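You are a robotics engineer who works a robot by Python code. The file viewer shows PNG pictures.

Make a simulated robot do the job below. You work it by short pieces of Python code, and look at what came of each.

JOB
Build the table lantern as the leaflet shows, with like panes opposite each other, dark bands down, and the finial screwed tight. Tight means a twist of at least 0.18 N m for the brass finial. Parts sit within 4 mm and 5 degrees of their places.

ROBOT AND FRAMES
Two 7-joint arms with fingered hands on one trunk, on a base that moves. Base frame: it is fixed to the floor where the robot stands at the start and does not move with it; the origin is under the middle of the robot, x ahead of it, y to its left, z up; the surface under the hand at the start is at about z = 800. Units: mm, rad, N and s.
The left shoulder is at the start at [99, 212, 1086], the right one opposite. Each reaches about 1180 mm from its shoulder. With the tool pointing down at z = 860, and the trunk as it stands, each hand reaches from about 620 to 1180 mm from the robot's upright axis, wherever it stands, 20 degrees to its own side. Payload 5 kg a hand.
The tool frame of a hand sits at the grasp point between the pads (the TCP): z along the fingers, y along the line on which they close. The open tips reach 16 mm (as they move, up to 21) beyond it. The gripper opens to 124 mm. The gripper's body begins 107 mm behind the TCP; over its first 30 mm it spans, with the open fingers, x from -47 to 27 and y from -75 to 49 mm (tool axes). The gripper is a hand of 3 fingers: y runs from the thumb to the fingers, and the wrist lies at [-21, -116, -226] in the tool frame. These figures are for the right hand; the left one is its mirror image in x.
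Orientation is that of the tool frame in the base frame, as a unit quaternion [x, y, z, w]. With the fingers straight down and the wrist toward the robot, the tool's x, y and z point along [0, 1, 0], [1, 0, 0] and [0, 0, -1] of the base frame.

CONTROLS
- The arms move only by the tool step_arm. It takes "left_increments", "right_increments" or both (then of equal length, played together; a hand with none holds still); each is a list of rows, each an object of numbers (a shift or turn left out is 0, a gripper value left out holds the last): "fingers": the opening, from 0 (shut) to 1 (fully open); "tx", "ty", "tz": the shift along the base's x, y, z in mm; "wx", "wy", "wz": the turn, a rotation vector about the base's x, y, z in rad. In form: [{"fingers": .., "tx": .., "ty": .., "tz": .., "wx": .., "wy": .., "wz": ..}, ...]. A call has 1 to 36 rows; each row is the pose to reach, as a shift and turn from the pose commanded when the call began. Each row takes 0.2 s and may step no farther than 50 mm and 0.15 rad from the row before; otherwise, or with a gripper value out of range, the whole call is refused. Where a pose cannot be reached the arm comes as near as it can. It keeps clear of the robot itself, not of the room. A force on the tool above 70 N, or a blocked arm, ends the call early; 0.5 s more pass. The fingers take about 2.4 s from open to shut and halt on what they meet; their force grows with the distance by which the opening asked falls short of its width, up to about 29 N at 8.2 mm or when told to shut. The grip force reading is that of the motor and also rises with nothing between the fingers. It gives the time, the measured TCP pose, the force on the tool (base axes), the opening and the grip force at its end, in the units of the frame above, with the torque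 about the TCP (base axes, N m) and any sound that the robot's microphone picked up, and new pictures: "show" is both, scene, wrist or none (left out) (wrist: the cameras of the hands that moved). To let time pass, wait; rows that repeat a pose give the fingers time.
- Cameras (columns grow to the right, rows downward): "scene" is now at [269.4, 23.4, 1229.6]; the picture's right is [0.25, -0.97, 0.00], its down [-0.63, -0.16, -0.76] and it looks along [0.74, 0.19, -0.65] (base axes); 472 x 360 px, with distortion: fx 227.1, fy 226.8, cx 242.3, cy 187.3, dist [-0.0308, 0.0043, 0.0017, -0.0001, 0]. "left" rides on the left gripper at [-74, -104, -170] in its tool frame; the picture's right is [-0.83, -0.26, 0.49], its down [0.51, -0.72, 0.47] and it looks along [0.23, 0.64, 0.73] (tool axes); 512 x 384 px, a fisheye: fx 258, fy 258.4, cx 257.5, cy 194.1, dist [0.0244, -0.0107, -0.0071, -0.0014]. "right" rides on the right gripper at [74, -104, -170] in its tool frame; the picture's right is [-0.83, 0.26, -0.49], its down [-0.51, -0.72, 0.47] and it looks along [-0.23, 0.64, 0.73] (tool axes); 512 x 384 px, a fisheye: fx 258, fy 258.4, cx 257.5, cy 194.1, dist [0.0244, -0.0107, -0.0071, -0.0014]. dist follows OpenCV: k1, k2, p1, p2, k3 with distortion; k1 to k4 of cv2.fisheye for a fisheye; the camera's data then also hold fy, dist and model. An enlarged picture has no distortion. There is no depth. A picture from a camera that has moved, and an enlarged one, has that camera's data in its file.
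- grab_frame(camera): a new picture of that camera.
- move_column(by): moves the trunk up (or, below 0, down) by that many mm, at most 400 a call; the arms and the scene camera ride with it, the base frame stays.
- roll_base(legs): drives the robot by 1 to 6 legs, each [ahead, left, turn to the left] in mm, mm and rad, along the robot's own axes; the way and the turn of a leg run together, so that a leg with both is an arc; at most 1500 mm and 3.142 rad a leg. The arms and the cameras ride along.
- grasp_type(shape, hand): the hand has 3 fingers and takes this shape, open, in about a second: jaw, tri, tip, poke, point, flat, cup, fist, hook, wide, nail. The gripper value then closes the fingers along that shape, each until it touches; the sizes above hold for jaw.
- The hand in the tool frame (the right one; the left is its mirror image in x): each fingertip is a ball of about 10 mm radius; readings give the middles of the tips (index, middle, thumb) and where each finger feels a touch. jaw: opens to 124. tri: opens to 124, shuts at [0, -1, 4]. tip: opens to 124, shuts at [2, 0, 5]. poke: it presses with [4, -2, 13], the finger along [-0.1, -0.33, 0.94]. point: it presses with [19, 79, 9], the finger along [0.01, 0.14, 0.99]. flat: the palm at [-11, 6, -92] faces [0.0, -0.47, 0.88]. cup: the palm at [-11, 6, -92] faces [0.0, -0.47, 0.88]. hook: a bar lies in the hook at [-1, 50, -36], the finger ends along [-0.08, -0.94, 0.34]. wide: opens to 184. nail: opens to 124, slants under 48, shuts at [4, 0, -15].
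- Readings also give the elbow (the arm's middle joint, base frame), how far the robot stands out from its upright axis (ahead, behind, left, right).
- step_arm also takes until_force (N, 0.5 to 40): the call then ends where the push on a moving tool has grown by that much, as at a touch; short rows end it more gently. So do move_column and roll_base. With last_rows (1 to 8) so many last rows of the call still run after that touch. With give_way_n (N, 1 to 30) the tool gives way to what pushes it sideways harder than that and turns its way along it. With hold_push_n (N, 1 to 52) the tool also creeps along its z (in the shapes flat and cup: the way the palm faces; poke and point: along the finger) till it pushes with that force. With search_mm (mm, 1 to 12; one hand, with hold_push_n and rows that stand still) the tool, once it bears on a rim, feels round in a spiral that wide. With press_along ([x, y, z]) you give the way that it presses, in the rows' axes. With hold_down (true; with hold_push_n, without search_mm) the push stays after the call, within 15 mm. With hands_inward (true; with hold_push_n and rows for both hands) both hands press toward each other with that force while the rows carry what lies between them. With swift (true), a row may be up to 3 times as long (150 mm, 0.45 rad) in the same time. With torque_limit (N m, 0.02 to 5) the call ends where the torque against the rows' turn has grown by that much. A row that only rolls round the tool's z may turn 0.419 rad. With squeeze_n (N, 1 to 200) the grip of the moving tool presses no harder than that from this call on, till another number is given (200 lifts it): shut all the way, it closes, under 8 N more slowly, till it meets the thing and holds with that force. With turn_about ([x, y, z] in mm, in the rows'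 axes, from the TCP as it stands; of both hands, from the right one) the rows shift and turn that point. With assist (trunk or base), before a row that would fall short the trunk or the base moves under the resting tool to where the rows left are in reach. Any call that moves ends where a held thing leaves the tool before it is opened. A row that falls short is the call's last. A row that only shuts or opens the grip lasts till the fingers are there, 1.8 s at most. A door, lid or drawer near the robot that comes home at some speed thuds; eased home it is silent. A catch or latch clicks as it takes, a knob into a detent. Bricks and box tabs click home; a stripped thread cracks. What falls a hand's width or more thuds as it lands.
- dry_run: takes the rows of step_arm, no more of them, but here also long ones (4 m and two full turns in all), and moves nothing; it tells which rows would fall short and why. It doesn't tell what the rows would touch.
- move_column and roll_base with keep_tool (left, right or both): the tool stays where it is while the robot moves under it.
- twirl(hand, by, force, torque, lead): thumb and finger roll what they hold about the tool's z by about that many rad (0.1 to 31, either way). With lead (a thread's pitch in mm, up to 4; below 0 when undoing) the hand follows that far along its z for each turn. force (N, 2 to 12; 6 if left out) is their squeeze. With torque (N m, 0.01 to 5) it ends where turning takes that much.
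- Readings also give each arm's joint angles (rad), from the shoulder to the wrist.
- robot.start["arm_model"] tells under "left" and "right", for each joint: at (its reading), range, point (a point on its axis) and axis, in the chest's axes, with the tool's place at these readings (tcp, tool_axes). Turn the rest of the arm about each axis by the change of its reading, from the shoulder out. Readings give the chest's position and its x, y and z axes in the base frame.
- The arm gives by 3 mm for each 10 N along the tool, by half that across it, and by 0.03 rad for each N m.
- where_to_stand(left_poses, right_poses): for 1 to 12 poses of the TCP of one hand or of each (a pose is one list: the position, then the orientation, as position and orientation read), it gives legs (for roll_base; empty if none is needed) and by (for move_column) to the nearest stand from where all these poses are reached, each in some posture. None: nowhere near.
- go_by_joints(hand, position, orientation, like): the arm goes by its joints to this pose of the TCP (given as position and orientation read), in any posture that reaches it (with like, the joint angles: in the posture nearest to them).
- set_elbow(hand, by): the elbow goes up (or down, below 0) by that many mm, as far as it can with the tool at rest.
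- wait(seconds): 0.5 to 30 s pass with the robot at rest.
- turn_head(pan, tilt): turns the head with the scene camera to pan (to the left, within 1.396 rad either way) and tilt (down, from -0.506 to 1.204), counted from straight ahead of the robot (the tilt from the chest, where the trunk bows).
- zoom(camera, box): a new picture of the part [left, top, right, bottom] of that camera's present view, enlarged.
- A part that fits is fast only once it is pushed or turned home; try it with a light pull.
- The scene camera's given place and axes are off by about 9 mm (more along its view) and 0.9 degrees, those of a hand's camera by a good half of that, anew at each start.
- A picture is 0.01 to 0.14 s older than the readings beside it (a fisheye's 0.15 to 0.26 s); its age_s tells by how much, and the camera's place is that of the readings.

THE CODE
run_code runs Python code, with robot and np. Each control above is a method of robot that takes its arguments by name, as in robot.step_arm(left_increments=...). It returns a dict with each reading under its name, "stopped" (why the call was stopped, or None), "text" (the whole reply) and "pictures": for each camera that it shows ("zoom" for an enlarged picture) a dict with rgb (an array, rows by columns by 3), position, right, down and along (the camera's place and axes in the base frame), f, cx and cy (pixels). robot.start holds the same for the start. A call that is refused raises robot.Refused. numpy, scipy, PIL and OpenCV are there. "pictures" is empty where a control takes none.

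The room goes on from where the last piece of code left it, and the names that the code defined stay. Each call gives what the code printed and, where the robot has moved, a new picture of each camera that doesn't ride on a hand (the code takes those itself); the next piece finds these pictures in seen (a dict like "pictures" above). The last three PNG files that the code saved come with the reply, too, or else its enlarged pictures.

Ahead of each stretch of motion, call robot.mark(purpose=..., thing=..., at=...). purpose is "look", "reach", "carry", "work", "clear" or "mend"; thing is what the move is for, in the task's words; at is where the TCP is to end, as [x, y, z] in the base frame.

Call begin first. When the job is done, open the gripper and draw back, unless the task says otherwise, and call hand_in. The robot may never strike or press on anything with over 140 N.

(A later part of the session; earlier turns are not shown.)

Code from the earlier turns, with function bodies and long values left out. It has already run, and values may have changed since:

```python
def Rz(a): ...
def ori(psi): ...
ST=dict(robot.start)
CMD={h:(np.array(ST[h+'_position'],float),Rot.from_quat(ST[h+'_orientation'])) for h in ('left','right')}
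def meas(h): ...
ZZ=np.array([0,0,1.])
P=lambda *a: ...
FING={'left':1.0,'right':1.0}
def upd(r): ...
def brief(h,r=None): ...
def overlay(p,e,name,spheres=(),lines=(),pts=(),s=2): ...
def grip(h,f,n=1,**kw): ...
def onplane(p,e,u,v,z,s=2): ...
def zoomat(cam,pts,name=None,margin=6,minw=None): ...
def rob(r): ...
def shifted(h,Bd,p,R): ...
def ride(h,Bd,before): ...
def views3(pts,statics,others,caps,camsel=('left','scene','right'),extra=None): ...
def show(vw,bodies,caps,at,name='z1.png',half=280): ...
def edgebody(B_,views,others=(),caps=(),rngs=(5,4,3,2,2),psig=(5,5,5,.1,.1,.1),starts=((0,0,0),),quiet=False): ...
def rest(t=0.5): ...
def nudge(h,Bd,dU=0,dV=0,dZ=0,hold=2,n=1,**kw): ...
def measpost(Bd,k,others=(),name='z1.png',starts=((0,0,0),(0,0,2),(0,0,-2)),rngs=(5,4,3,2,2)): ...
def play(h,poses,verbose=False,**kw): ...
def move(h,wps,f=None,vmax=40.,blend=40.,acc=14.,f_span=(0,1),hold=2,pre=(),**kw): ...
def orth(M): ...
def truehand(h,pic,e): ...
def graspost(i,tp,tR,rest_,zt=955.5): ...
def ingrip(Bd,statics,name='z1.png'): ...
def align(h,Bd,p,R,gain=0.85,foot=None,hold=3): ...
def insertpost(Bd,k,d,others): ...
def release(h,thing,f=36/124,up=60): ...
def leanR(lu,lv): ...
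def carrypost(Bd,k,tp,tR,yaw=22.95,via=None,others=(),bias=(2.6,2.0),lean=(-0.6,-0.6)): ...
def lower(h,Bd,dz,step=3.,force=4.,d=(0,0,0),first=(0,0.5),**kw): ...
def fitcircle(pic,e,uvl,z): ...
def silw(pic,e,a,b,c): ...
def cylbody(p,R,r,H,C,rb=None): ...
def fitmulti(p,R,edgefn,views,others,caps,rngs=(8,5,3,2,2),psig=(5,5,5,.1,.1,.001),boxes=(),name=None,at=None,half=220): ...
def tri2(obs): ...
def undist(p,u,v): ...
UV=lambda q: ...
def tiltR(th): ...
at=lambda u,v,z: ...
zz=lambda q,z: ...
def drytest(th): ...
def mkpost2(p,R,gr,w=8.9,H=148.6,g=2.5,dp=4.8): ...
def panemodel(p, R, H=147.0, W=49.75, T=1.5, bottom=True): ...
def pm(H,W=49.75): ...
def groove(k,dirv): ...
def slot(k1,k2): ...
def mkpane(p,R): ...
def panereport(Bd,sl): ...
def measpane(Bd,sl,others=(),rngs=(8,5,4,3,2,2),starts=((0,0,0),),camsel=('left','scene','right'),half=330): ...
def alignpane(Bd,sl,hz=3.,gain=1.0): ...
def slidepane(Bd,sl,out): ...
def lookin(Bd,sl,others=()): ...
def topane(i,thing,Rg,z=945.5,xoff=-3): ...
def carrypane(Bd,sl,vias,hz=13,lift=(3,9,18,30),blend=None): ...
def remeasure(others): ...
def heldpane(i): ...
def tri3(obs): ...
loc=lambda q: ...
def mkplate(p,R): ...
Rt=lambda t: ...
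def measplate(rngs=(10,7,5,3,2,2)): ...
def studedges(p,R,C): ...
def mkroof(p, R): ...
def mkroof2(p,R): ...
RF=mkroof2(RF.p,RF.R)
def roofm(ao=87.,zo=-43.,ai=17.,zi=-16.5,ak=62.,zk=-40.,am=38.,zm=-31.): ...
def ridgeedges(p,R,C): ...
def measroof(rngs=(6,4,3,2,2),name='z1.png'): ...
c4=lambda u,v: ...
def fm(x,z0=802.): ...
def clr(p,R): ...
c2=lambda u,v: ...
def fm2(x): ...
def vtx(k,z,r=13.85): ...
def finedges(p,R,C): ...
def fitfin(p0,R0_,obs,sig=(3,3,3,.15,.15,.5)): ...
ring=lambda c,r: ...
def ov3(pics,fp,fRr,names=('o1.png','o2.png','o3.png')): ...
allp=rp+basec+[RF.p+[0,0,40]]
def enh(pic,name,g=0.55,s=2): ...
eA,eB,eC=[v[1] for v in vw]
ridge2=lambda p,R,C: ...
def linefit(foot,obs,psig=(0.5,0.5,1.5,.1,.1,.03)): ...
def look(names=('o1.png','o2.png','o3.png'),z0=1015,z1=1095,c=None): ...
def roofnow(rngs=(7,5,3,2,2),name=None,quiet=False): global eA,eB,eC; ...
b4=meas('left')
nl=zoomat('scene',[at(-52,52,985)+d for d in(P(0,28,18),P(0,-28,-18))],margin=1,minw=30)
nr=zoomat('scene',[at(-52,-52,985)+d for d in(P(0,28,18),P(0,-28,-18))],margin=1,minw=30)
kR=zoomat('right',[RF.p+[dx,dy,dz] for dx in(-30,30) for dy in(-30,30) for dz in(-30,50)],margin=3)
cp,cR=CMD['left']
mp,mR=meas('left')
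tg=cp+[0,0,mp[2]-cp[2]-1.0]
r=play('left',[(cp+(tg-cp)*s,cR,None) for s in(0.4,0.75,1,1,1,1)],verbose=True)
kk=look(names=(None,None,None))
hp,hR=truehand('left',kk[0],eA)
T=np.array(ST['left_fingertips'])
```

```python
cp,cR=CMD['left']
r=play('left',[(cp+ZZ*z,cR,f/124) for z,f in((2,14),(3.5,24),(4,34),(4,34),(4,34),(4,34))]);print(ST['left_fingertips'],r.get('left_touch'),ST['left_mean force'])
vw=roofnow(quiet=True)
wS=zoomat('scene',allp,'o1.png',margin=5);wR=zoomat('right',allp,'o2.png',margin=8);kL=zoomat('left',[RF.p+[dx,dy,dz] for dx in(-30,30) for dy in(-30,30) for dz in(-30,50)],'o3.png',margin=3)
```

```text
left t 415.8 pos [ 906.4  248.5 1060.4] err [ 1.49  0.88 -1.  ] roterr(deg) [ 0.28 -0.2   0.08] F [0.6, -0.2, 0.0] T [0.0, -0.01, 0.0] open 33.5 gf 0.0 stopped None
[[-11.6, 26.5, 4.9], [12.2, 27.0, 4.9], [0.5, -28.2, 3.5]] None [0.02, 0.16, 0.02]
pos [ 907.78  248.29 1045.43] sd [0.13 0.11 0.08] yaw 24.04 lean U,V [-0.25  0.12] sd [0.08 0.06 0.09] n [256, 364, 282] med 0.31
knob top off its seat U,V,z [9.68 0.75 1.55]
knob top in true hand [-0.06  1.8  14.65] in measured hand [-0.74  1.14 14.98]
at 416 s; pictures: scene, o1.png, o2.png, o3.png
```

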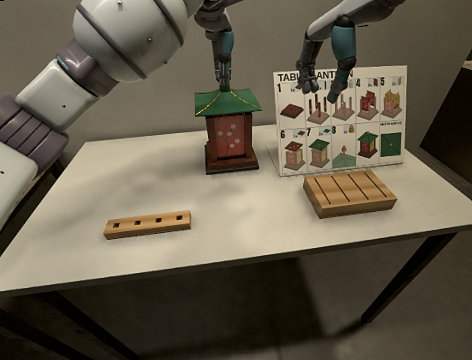

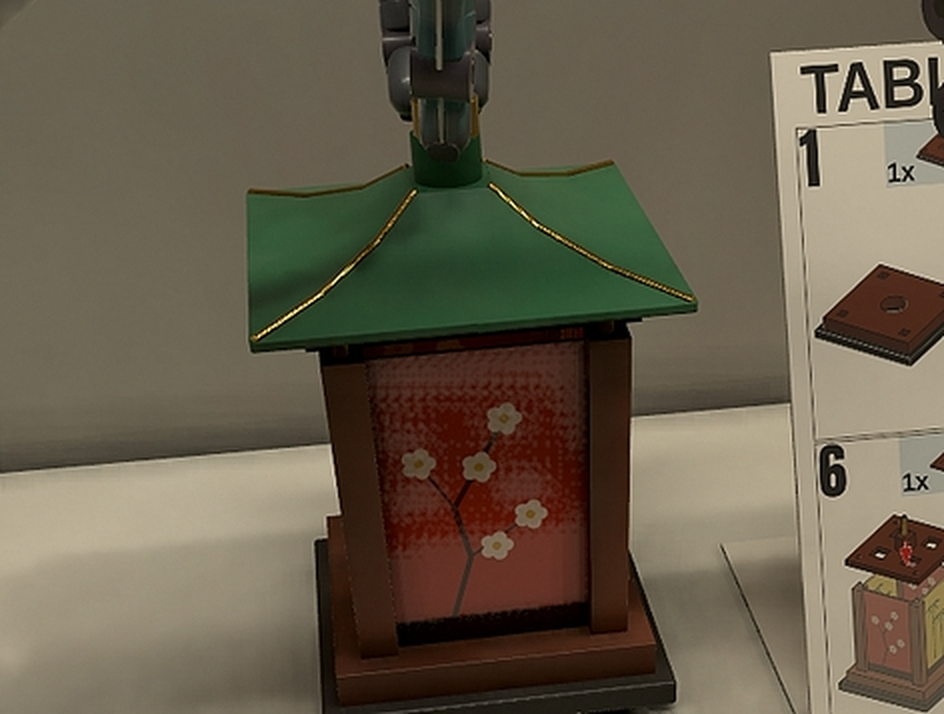

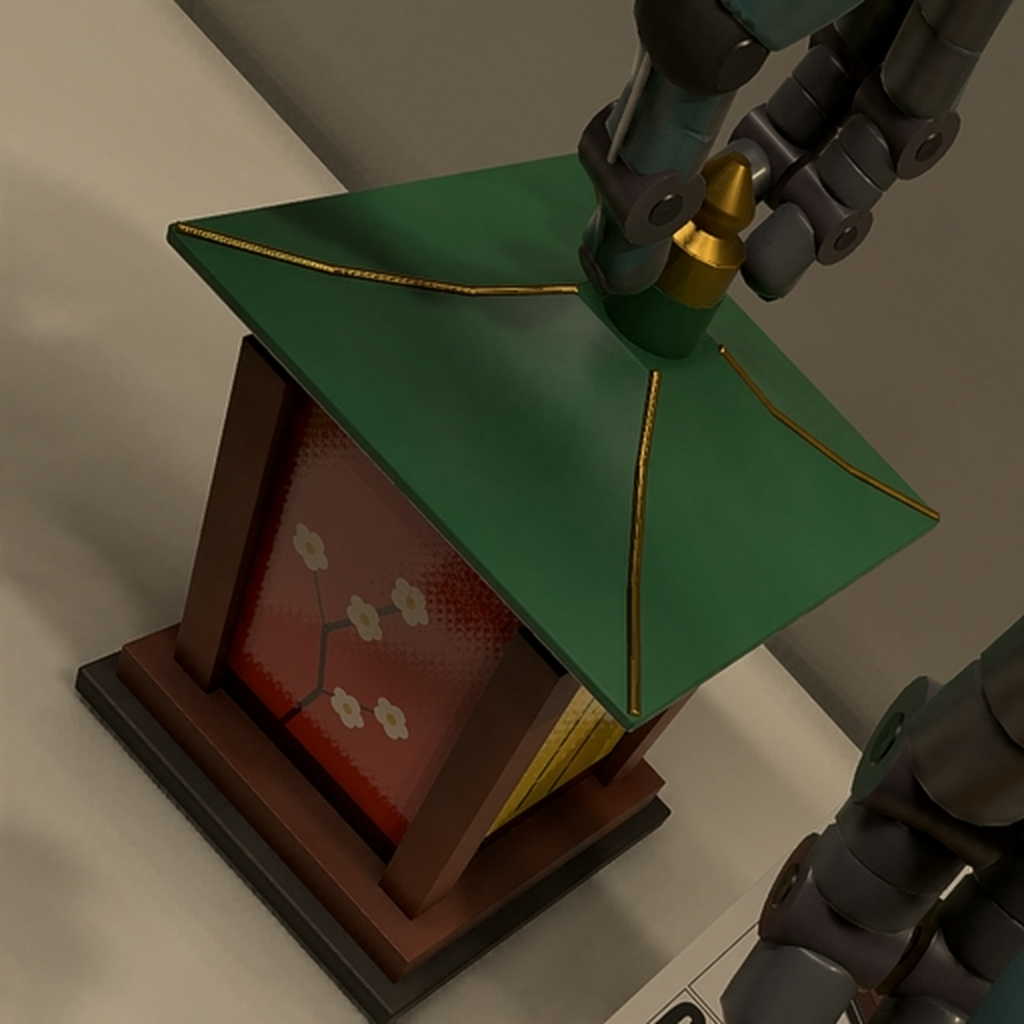

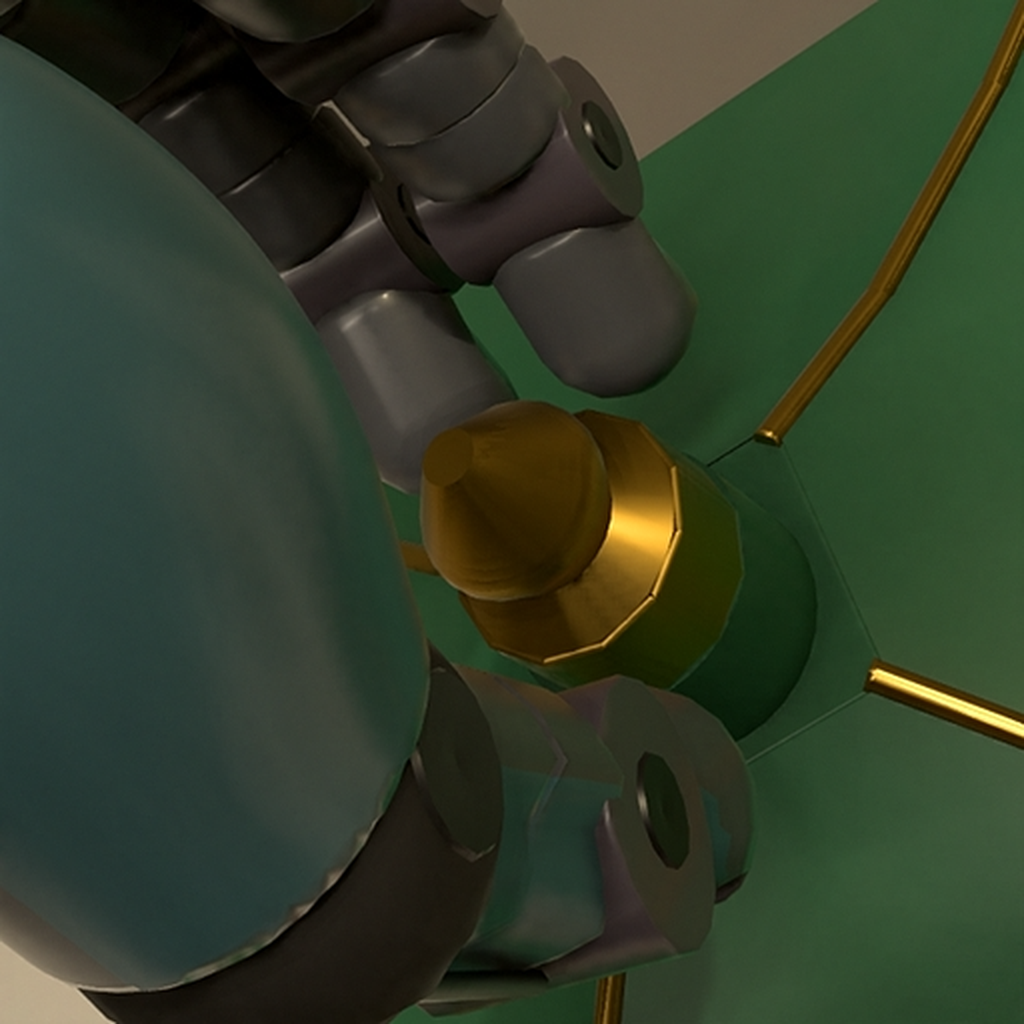

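```python
cp,cR=CMD['left'];d=cR.apply([-1.3,-0.8,0.5])
def rep(r): print('   tips',ST['left_fingertips'],'touch',r.get('left_touch'),'meanF',ST['left_mean force'])
r=play('left',[(cp+d,cR,f/124) for f in(29,24,21.5,21.5,21.5)],squeeze_n=12);rep(r)
r=grip('left',17.5/124,4);rep(r)
```

```text
left_touch: [[-6.7, 13.3, 5.3], [6.4, 12.9, 4.4], [-0.9, -10.5, 3.1]]
left t 417.9 pos [ 906.4  248.5 1060.4] err [ 1.78  2.37 -0.5 ] roterr(deg) [ 0.28 -0.2   0.08] F [-0.5, -0.7, 0.4] T [-0.02, 0.0, -0.01] open 23.0 gf 5.1 stopped None
   tips [[-13.5, 19.3, 5.1], [11.7, 19.1, 3.2], [-0.2, -21.0, 2.7]] touch [[-6.7, 13.3, 5.3], [6.4, 12.9, 4.4], [-0.9, -10.5, 3.1]] meanF [-0.13, -0.36, -0.19]
left_touch: [[-7.0, 13.7, 4.9], [7.2, 12.2, 2.5], [-0.4, -10.5, 3.1]]
left t 419.0 pos [ 906.4  248.5 1060.3] err [ 1.78  2.37 -0.6 ] roterr(deg) [ 0.28 -0.2   0.08] F [-0.5, -1.2, 1.8] T [-0.01, -0.03, -0.04] open 21.8 gf 8.5 stopped None
   tips [[-13.5, 19.3, 5.1], [11.7, 17.6, 3.9], [-0.2, -21.0, 2.7]] touch [[-7.0, 13.7, 4.9], [7.2, 12.2, 2.5], [-0.4, -10.5, 3.1]] meanF [0.19, -0.49, 0.08]
at 419 s; pictures: scene
```

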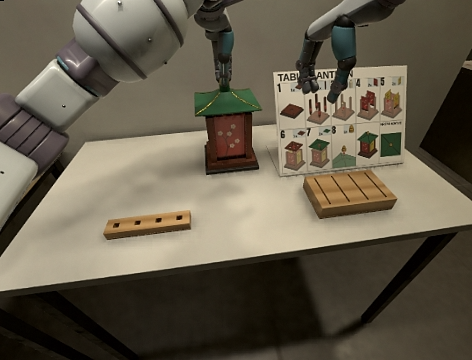

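```python
cp,cR=CMD['left']
r=play('left',[(cp-ZZ*z,cR,f/124) for z,f in((0,26),(1,26),(2.3,26),(2.3,26),(2.3,21.5),(2.3,18),(2.3,15),(2.3,15),(2.3,15),(2.3,15))],squeeze_n=12);rep(r)
rest(0.5);brief('left');print(ST['left_fingertips'],ST['left_touch'],ST['left_mean force'])
vw=roofnow(quiet=True);kk=look()
```

```text
left_touch: [[-9.0, 14.3, 5.2], [8.5, 14.9, 14.5], [-1.1, -9.1, 1.6]]
left t 422.2 pos [ 905.7  247.2 1059.3] err [1.08 1.07 0.7 ] roterr(deg) [ 0.41 -0.42  0.08] F [0.0, 0.6, 0.8] T [0.05, -0.05, -0.04] open 19.1 gf 8.3 stopped None
   tips [[-12.1, 17.6, 5.8], [13.8, 19.3, 3.8], [0.4, -14.7, 2.5]] touch [[-9.0, 14.3, 5.2], [8.5, 14.9, 14.5], [-1.1, -9.1, 1.6]] meanF [-0.34, -0.02, 2.87]
left t 422.8 pos [ 905.8  247.2 1059.5] err [1.18 1.07 0.9 ] roterr(deg) [ 0.41 -0.42  0.08] F [-0.5, -1.4, 2.2] T [0.06, -0.05, -0.01] open 17.0 gf 6.8 stopped None
[[-13.1, 16.7, 4.7], [13.8, 19.3, 3.8], [-1.5, -15.2, 3.5]] [[-9.2, 14.5, 4.6], [8.1, 15.5, 13.0], [-0.7, -9.7, 3.1]] [-0.3, -0.39, 4.7]
pos [ 909.32  248.34 1046.02] sd [0.14 0.12 0.08] yaw 24.07 lean U,V [-0.4  0.3] sd [0.08 0.06 0.09] n [260, 372, 294] med 0.5
knob top off its seat U,V,z [11.11  0.19  2.15]
knob top in true hand [-0.06  3.75 14.95] in measured hand [-0.24  3.57 13.51]
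at 425 s; pictures: scene, o1.png, o2.png, o3.png
```

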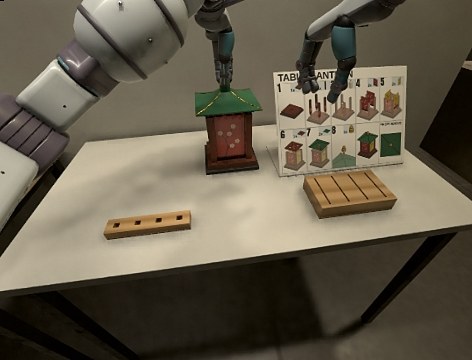

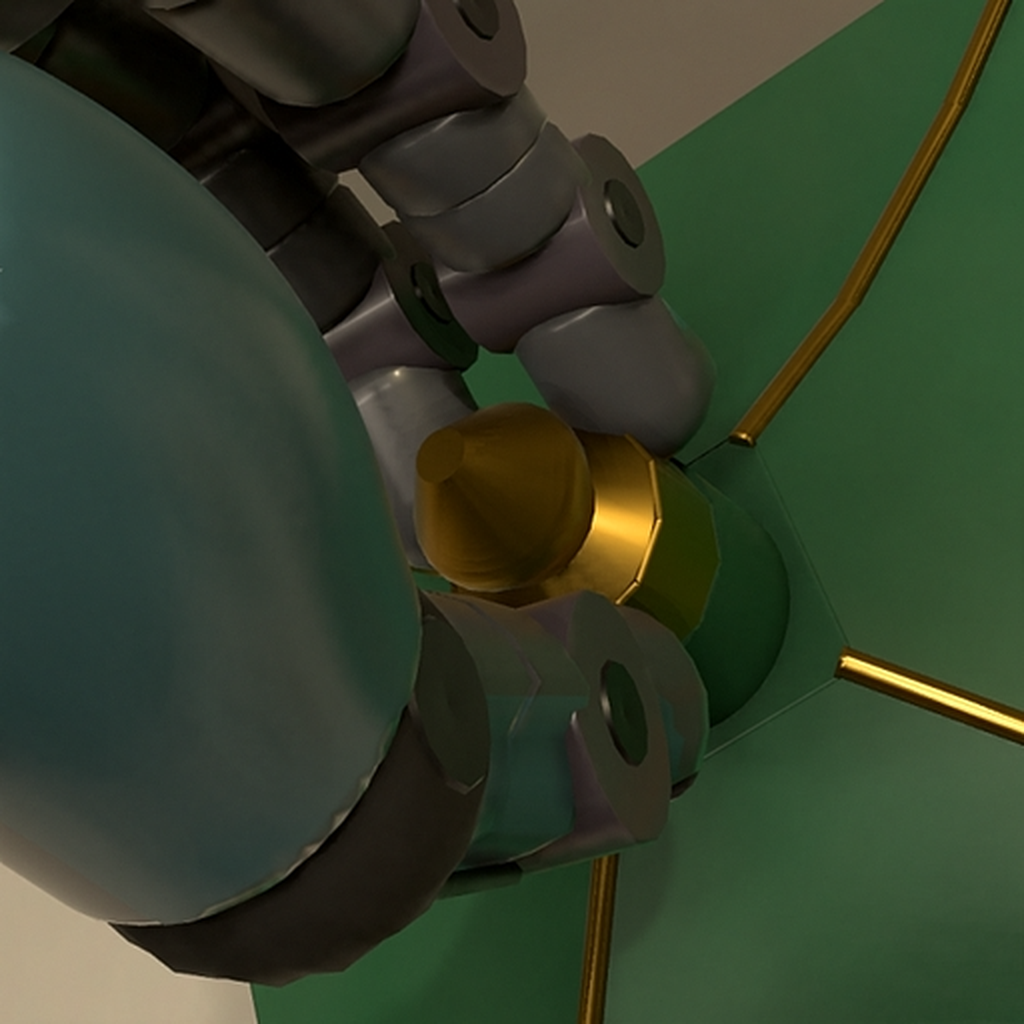

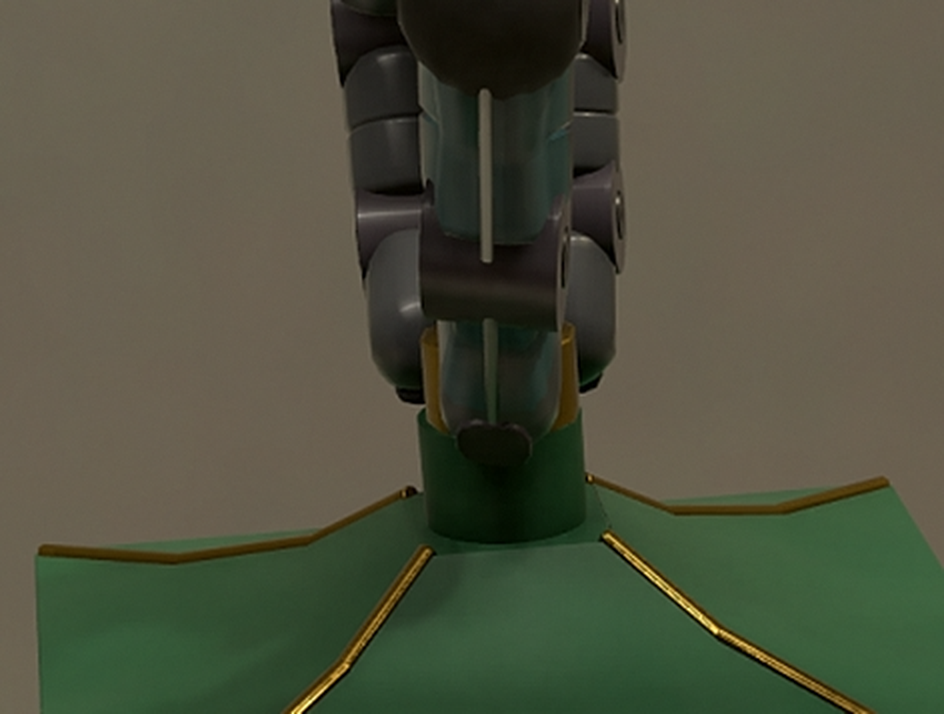

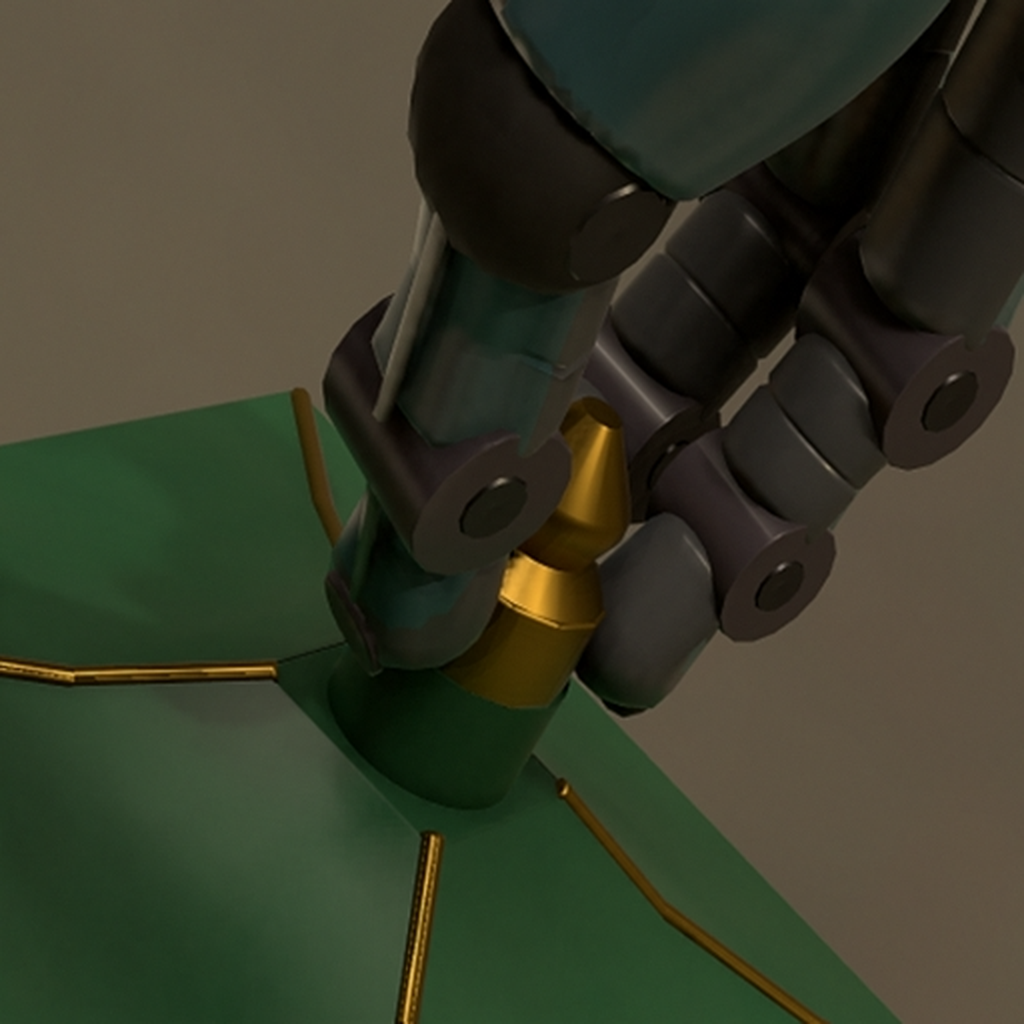

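```python
hp,hR=truehand('left',kk[0],eA);T=np.array(ST['left_fingertips']);TT=[t_ for t_ in ST['left_touch'] if t_ is not None]
fa=RF.p+RF.R.apply([0,-1.1,0])
for pic,e,nm in zip(kk,(eA,eB,eC),('o1.png','o2.png','o3.png')):
    q=dict(pic);q['rgb']=(255*(pic['rgb']/255.)**0.6).astype(np.uint8)
    overlay(q,e,nm,spheres=[(hp+hR.apply(t_),10) for t_ in T],lines=[ring(fa,13.7),ring(fa+[0,0,14],13.7)],pts=[hp+hR.apply(t_) for t_ in TT])
```

```text
at 425 s; pictures: o1.png, o2.png, o3.png
```

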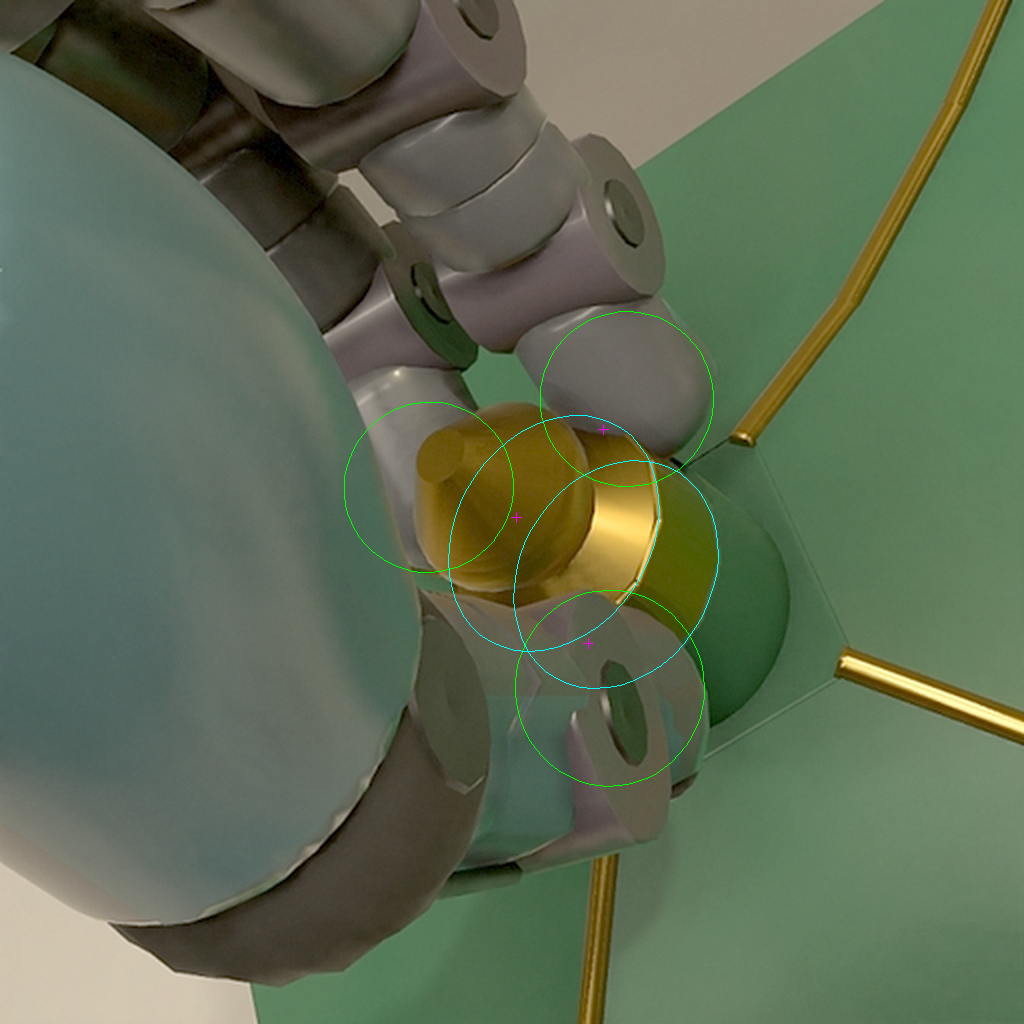

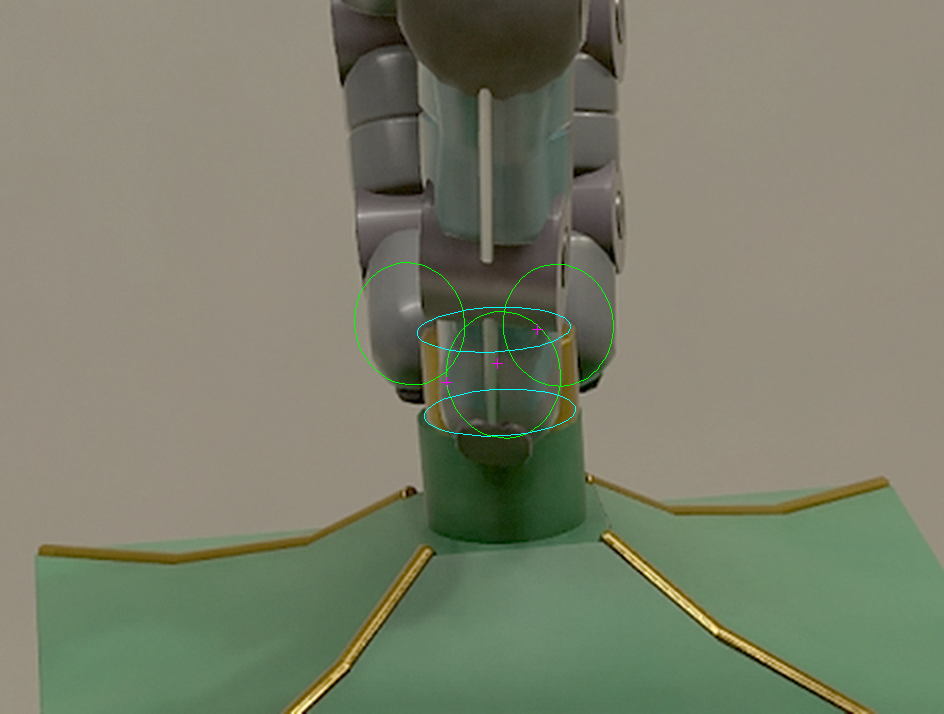

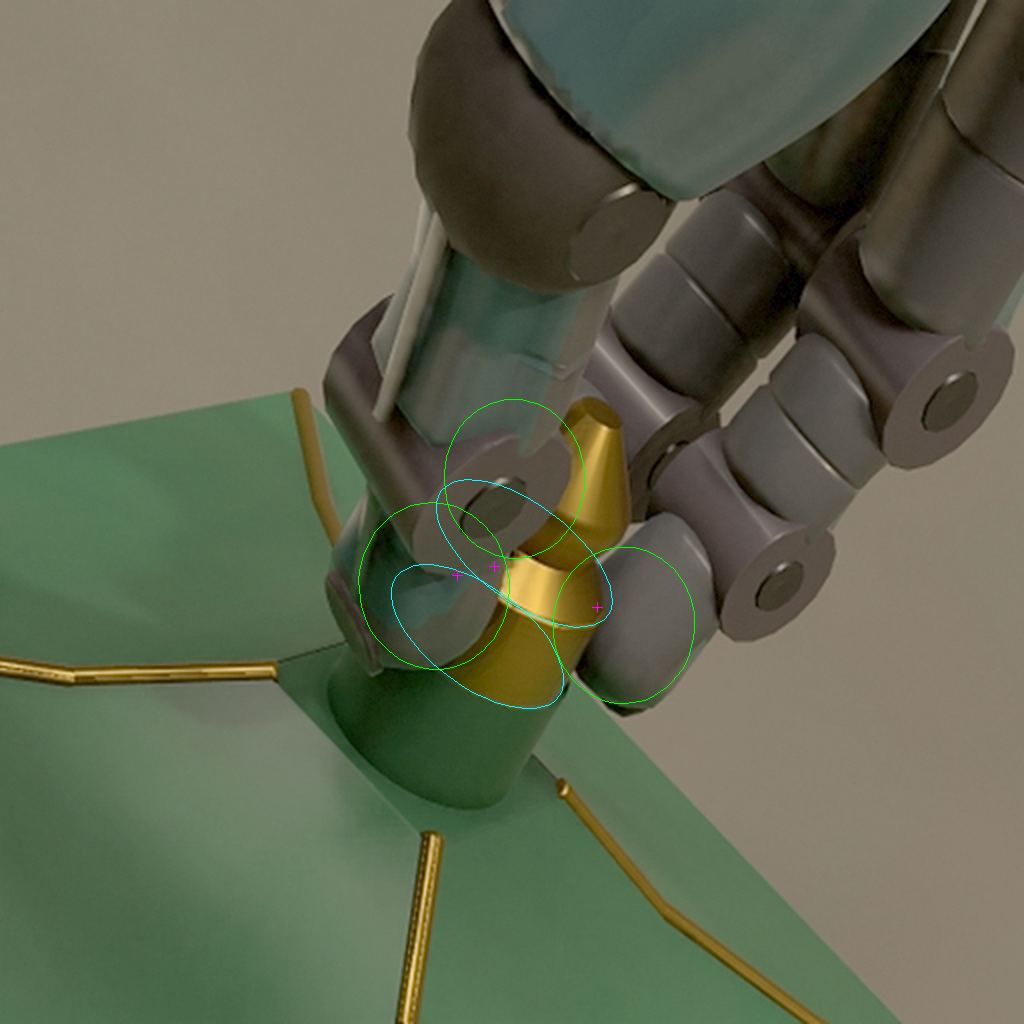

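```python
r=robot.grab_frame(camera='left');print(r['text'])
```

```text
taken
at 425 s; pictures: none, as the robot has not moved
```

```python
cp,cR=CMD['left'];d=cR.apply([0,0.8,0])
r=play('left',[(cp+d*min(1,z/2)+ZZ*z,cR,f/124) for z,f in((1,22),(2,27),(2.3,27),(2.3,27),(2.3,24),(2.3,21),(2.3,17.5),(2.3,17.5),(2.3,17.5),(2.3,17.5))],squeeze_n=9);rep(r)
r=grip('left',17.5/124,4);rep(r)
```

```text
left_touch: [[-6.9, 15.3, 5.4], [7.3, 12.0, 3.7], [0.0, -9.8, 2.9]]
left t 427.4 pos [ 905.   248.2 1059.8] err [-0.37  1.79 -1.1 ] roterr(deg) [ 0.28 -0.2   0.08] F [-0.4, -1.1, 0.3] T [0.01, 0.0, -0.02] open 18.0 gf 4.5 stopped None
   tips [[-11.6, 19.1, 4.7], [12.1, 18.2, 4.0], [0.1, -16.8, 2.3]] touch [[-6.9, 15.3, 5.4], [7.3, 12.0, 3.7], [0.0, -9.8, 2.9]] meanF [-0.19, -0.23, 0.05]
left_touch: [[-7.8, 14.5, 4.9], -, [-0.4, -10.3, 3.9]]
left t 428.6 pos [ 904.9  248.1 1060.2] err [-0.47  1.69 -0.7 ] roterr(deg) [ 0.28 -0.2   0.08] F [0.0, -0.8, 1.5] T [0.01, 0.03, -0.01] open 16.7 gf 0.8 stopped None
   tips [[-12.2, 19.3, 6.2], [13.5, 19.2, 3.7], [0.5, -19.1, 4.5]] touch [[-7.8, 14.5, 4.9], None, [-0.4, -10.3, 3.9]] meanF [0.08, -0.59, 0.32]
at 429 s; pictures: scene
```

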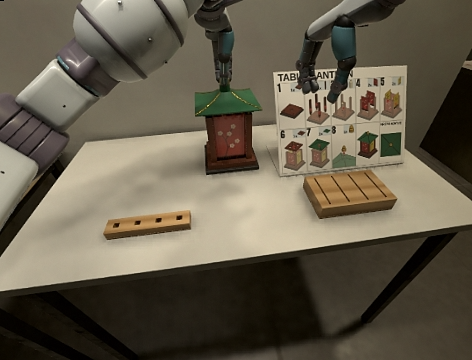

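```python
cp,cR=CMD['left']
ps=[(cp,cR,28/124),(cp+ZZ*2,cR,38/124)]+[(cp+ZZ*z,cR,f/124) for z,f in((10,46),(24,54),(38,62),(47,70),(49,76))]
r=play('left',ps)
r=robot.grasp_type(shape='tip',hand='left');upd(r);FING['left']=1.0;print(ST['left_fingertips'])
vw=roofnow(quiet=True)
fa=RF.p+RF.R.apply([0,-1.1,0])
kL=zoomat('left',[fa+[dx,dy,dz] for dx in(-18,18) for dy in(-18,18) for dz in(-10,38)],margin=3);enh(kL,'o1.png',0.7)
kR=zoomat('right',[fa+[dx,dy,dz] for dx in(-18,18) for dy in(-18,18) for dz in(-10,38)],margin=2,minw=30);enh(kR,'o2.png',0.7)
kS=zoomat('scene',[fa+[dx,dy,dz] for dx in(-18,18) for dy in(-18,18) for dz in(-10,38)],margin=2,minw=30);enh(kS,'o3.png',0.7)
```

```text
left t 431.3 pos [ 905.4  248.2 1107. ] err [ 0.03  1.79 -2.9 ] roterr(deg) [ 0.28 -0.2   0.08] F [0.2, -0.2, 0.2] T [0.02, -0.02, 0.01] open 66.1 gf 0.1 stopped None
[[-0.9, 70.9, 3.4], [13.4, -3.6, -52.3], [0.0, -71.9, 2.2]]
pos [ 907.89  247.85 1046.2 ] sd [0.12 0.11 0.08] yaw 24.22 lean U,V [0.07 0.19] sd [0.07 0.05 0.07] n [252, 376, 346] med 0.48
knob top off its seat U,V,z [9.61 0.3  2.33]
knob top in true hand [-2.43  0.86 62.28] in measured hand [-1.45  2.   60.61]
at 432 s; pictures: scene, o1.png, o2.png, o3.png
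```

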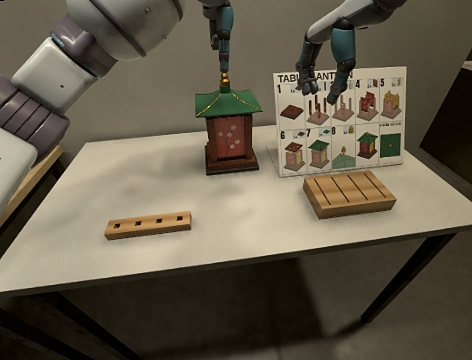

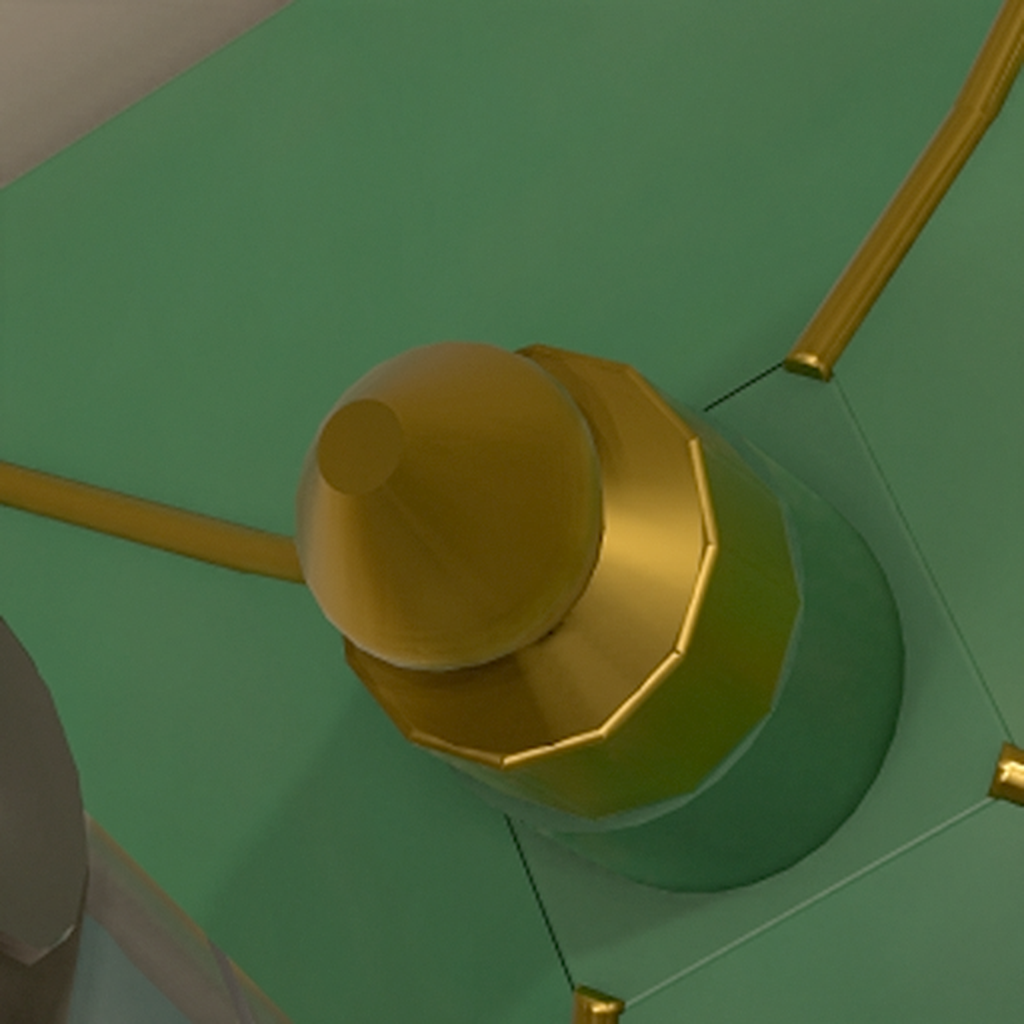

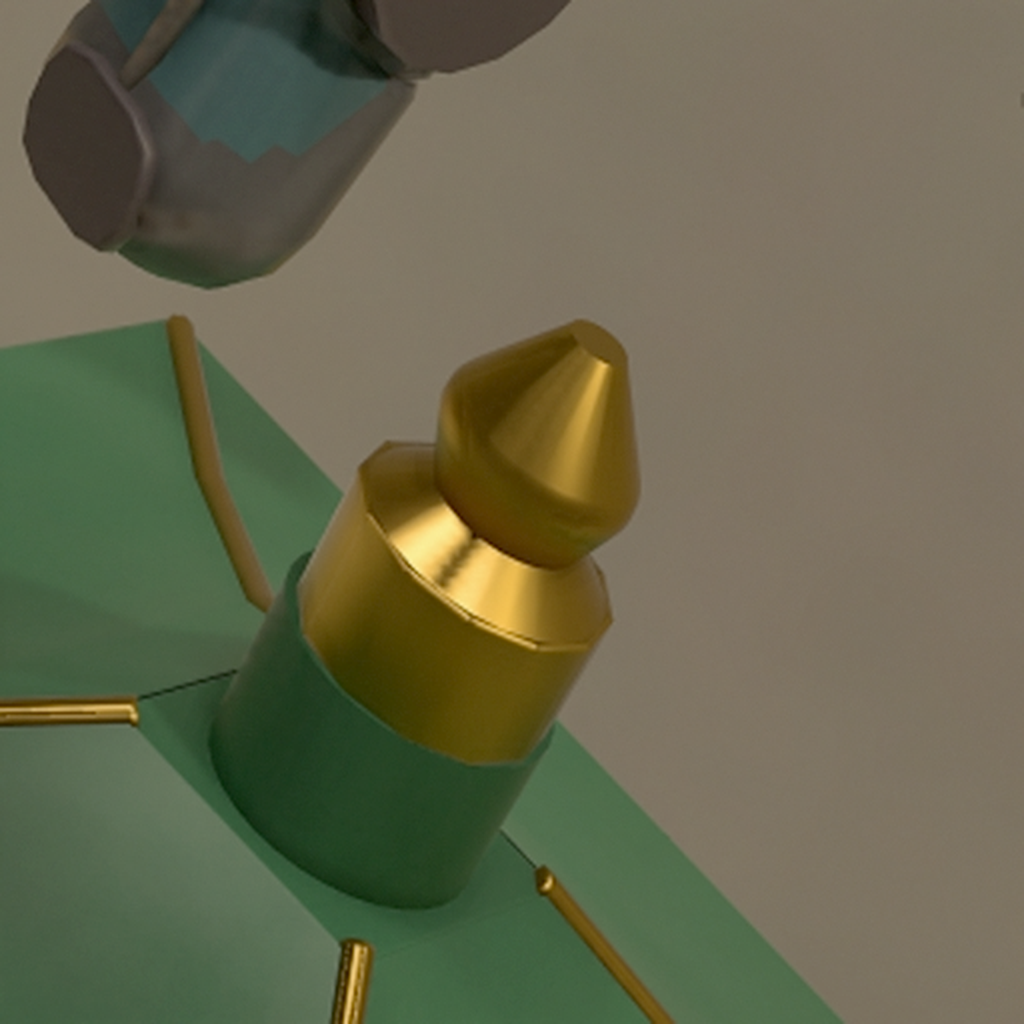

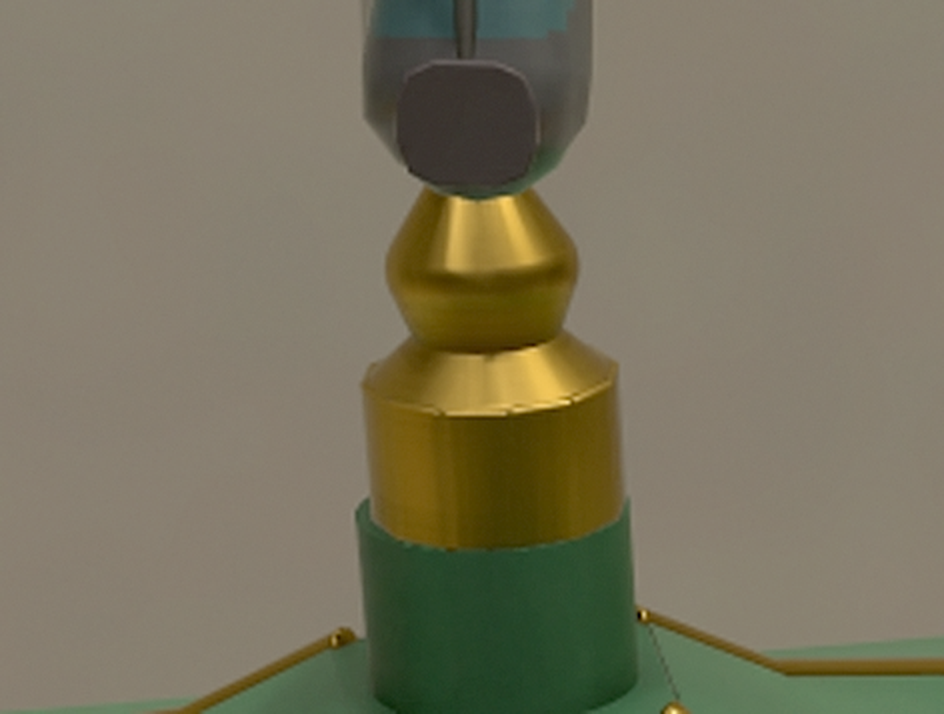

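```python
tops=[(535,345),(630,365),(697,441),(716,545),(682,655),(606,738),(503,768),(409,739),(345,657)]
a0=np.degrees(np.arctan2(*(onplane(kL,eA,535,345,fa[2]+14)-fa)[[1,0]]));print(a0)
fp,fRr=fitfin(fa,Rz(a0),[(kL,eA,[vtx(k,14) for k in range(9)]+[vtx(k,0) for k in(3,4,5,6)]+[P(0,0,36)],tops+[(801,604),(771,709),(695,794),(596,818),(361,447)]),(kR,eC,[P(0,0,36)],[(600,342)])],sig=(2,2,.3,.005,.005,.5))
yawF=np.degrees(np.arctan2(*fRr.apply([1,0,0])[[1,0]]));print('flat normals',(yawF+15)%30,'finial - knob',UV(fp)-UV(RF.p),'finial yaw on roof',(yawF-24.22)%30)
hp,hR=truehand('left',kL,eA);print('foot in true hand',hR.inv().apply(fp-hp))
```

```text
-2.1977317870484465
foot [ 906.76  247.1  1046.75] sd [0.06 0.08 0.15] lean x,y [ 0.03 -0.44] sd [0.15 0.14] yaw -4.4 max 3.98
flat normals 10.606384662306407 finial - knob [-1.33 -0.25  0.55] finial yaw on roof 1.3863846623064084
foot in true hand [-2.73 -0.46 61.71]
at 432 s; pictures: none, as the robot has not moved
```

```python
cp,cR=CMD['left'];psiK=10.6;RK=ori(psiK)
fa_rel=RF.R.inv().apply(fp-RF.p);fa_rel[2]=0
fpz=RF.p+RF.R.apply(fa_rel)
want=fpz-RK.apply([0.2,0.3,13.8]);tg=cp+(want-hp)
ps=[];n=9
for i,s in enumerate([.08,.2,.36,.52,.67,.8,.9,.96,1]):
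    ps.append((P(*(cp+(tg-cp)*min(1,s*2))[:2],cp[2]+(tg[2]+1-cp[2])*s),ori(20.7+(psiK-20.7)*min(1,s*2)),max(38,124-(i+1)*10)/124))
r=play('left',ps+[ps[-1]]*3,until_force=3);rep(r)
def finhand():
    vw=roofnow(quiet=True)
    hp,hR=truehand('left',vw[0][0],eA);f=RF.p+RF.R.apply(fa_rel);q=hR.inv().apply(f-hp);print('FOOT in true hand',q);return q,hR
q,hR=finhand();kk=look()
```

```text
left t 435.6 pos [ 905.6  246.  1061.5] err [-0.2   2.09 -0.92] roterr(deg) [ 0.51 -0.28 -0.05] F [-0.6, 0.5, -1.3] T [-0.01, -0.01, 0.0] open 34.8 gf 0.1 stopped None
   tips [[-1.1, 25.1, 5.2], [12.7, -4.2, -58.1], [0.3, -26.9, 2.9]] touch None meanF [-0.24, 0.17, 0.05]
pos [ 907.98  246.91 1046.23] sd [0.13 0.1  0.08] yaw 23.95 lean U,V [0.26 0.06] sd [0.07 0.05 0.08] n [264, 376, 282] med 0.26
knob top off its seat U,V,z [ 9.32 -0.6   2.35]
knob top in true hand [ 2.44  1.85 15.88] in measured hand [ 0.33  2.41 15.29]
FOOT in true hand [ 1.91  0.6  15.86]
at 436 s; pictures: scene, o1.png, o2.png, o3.png
```

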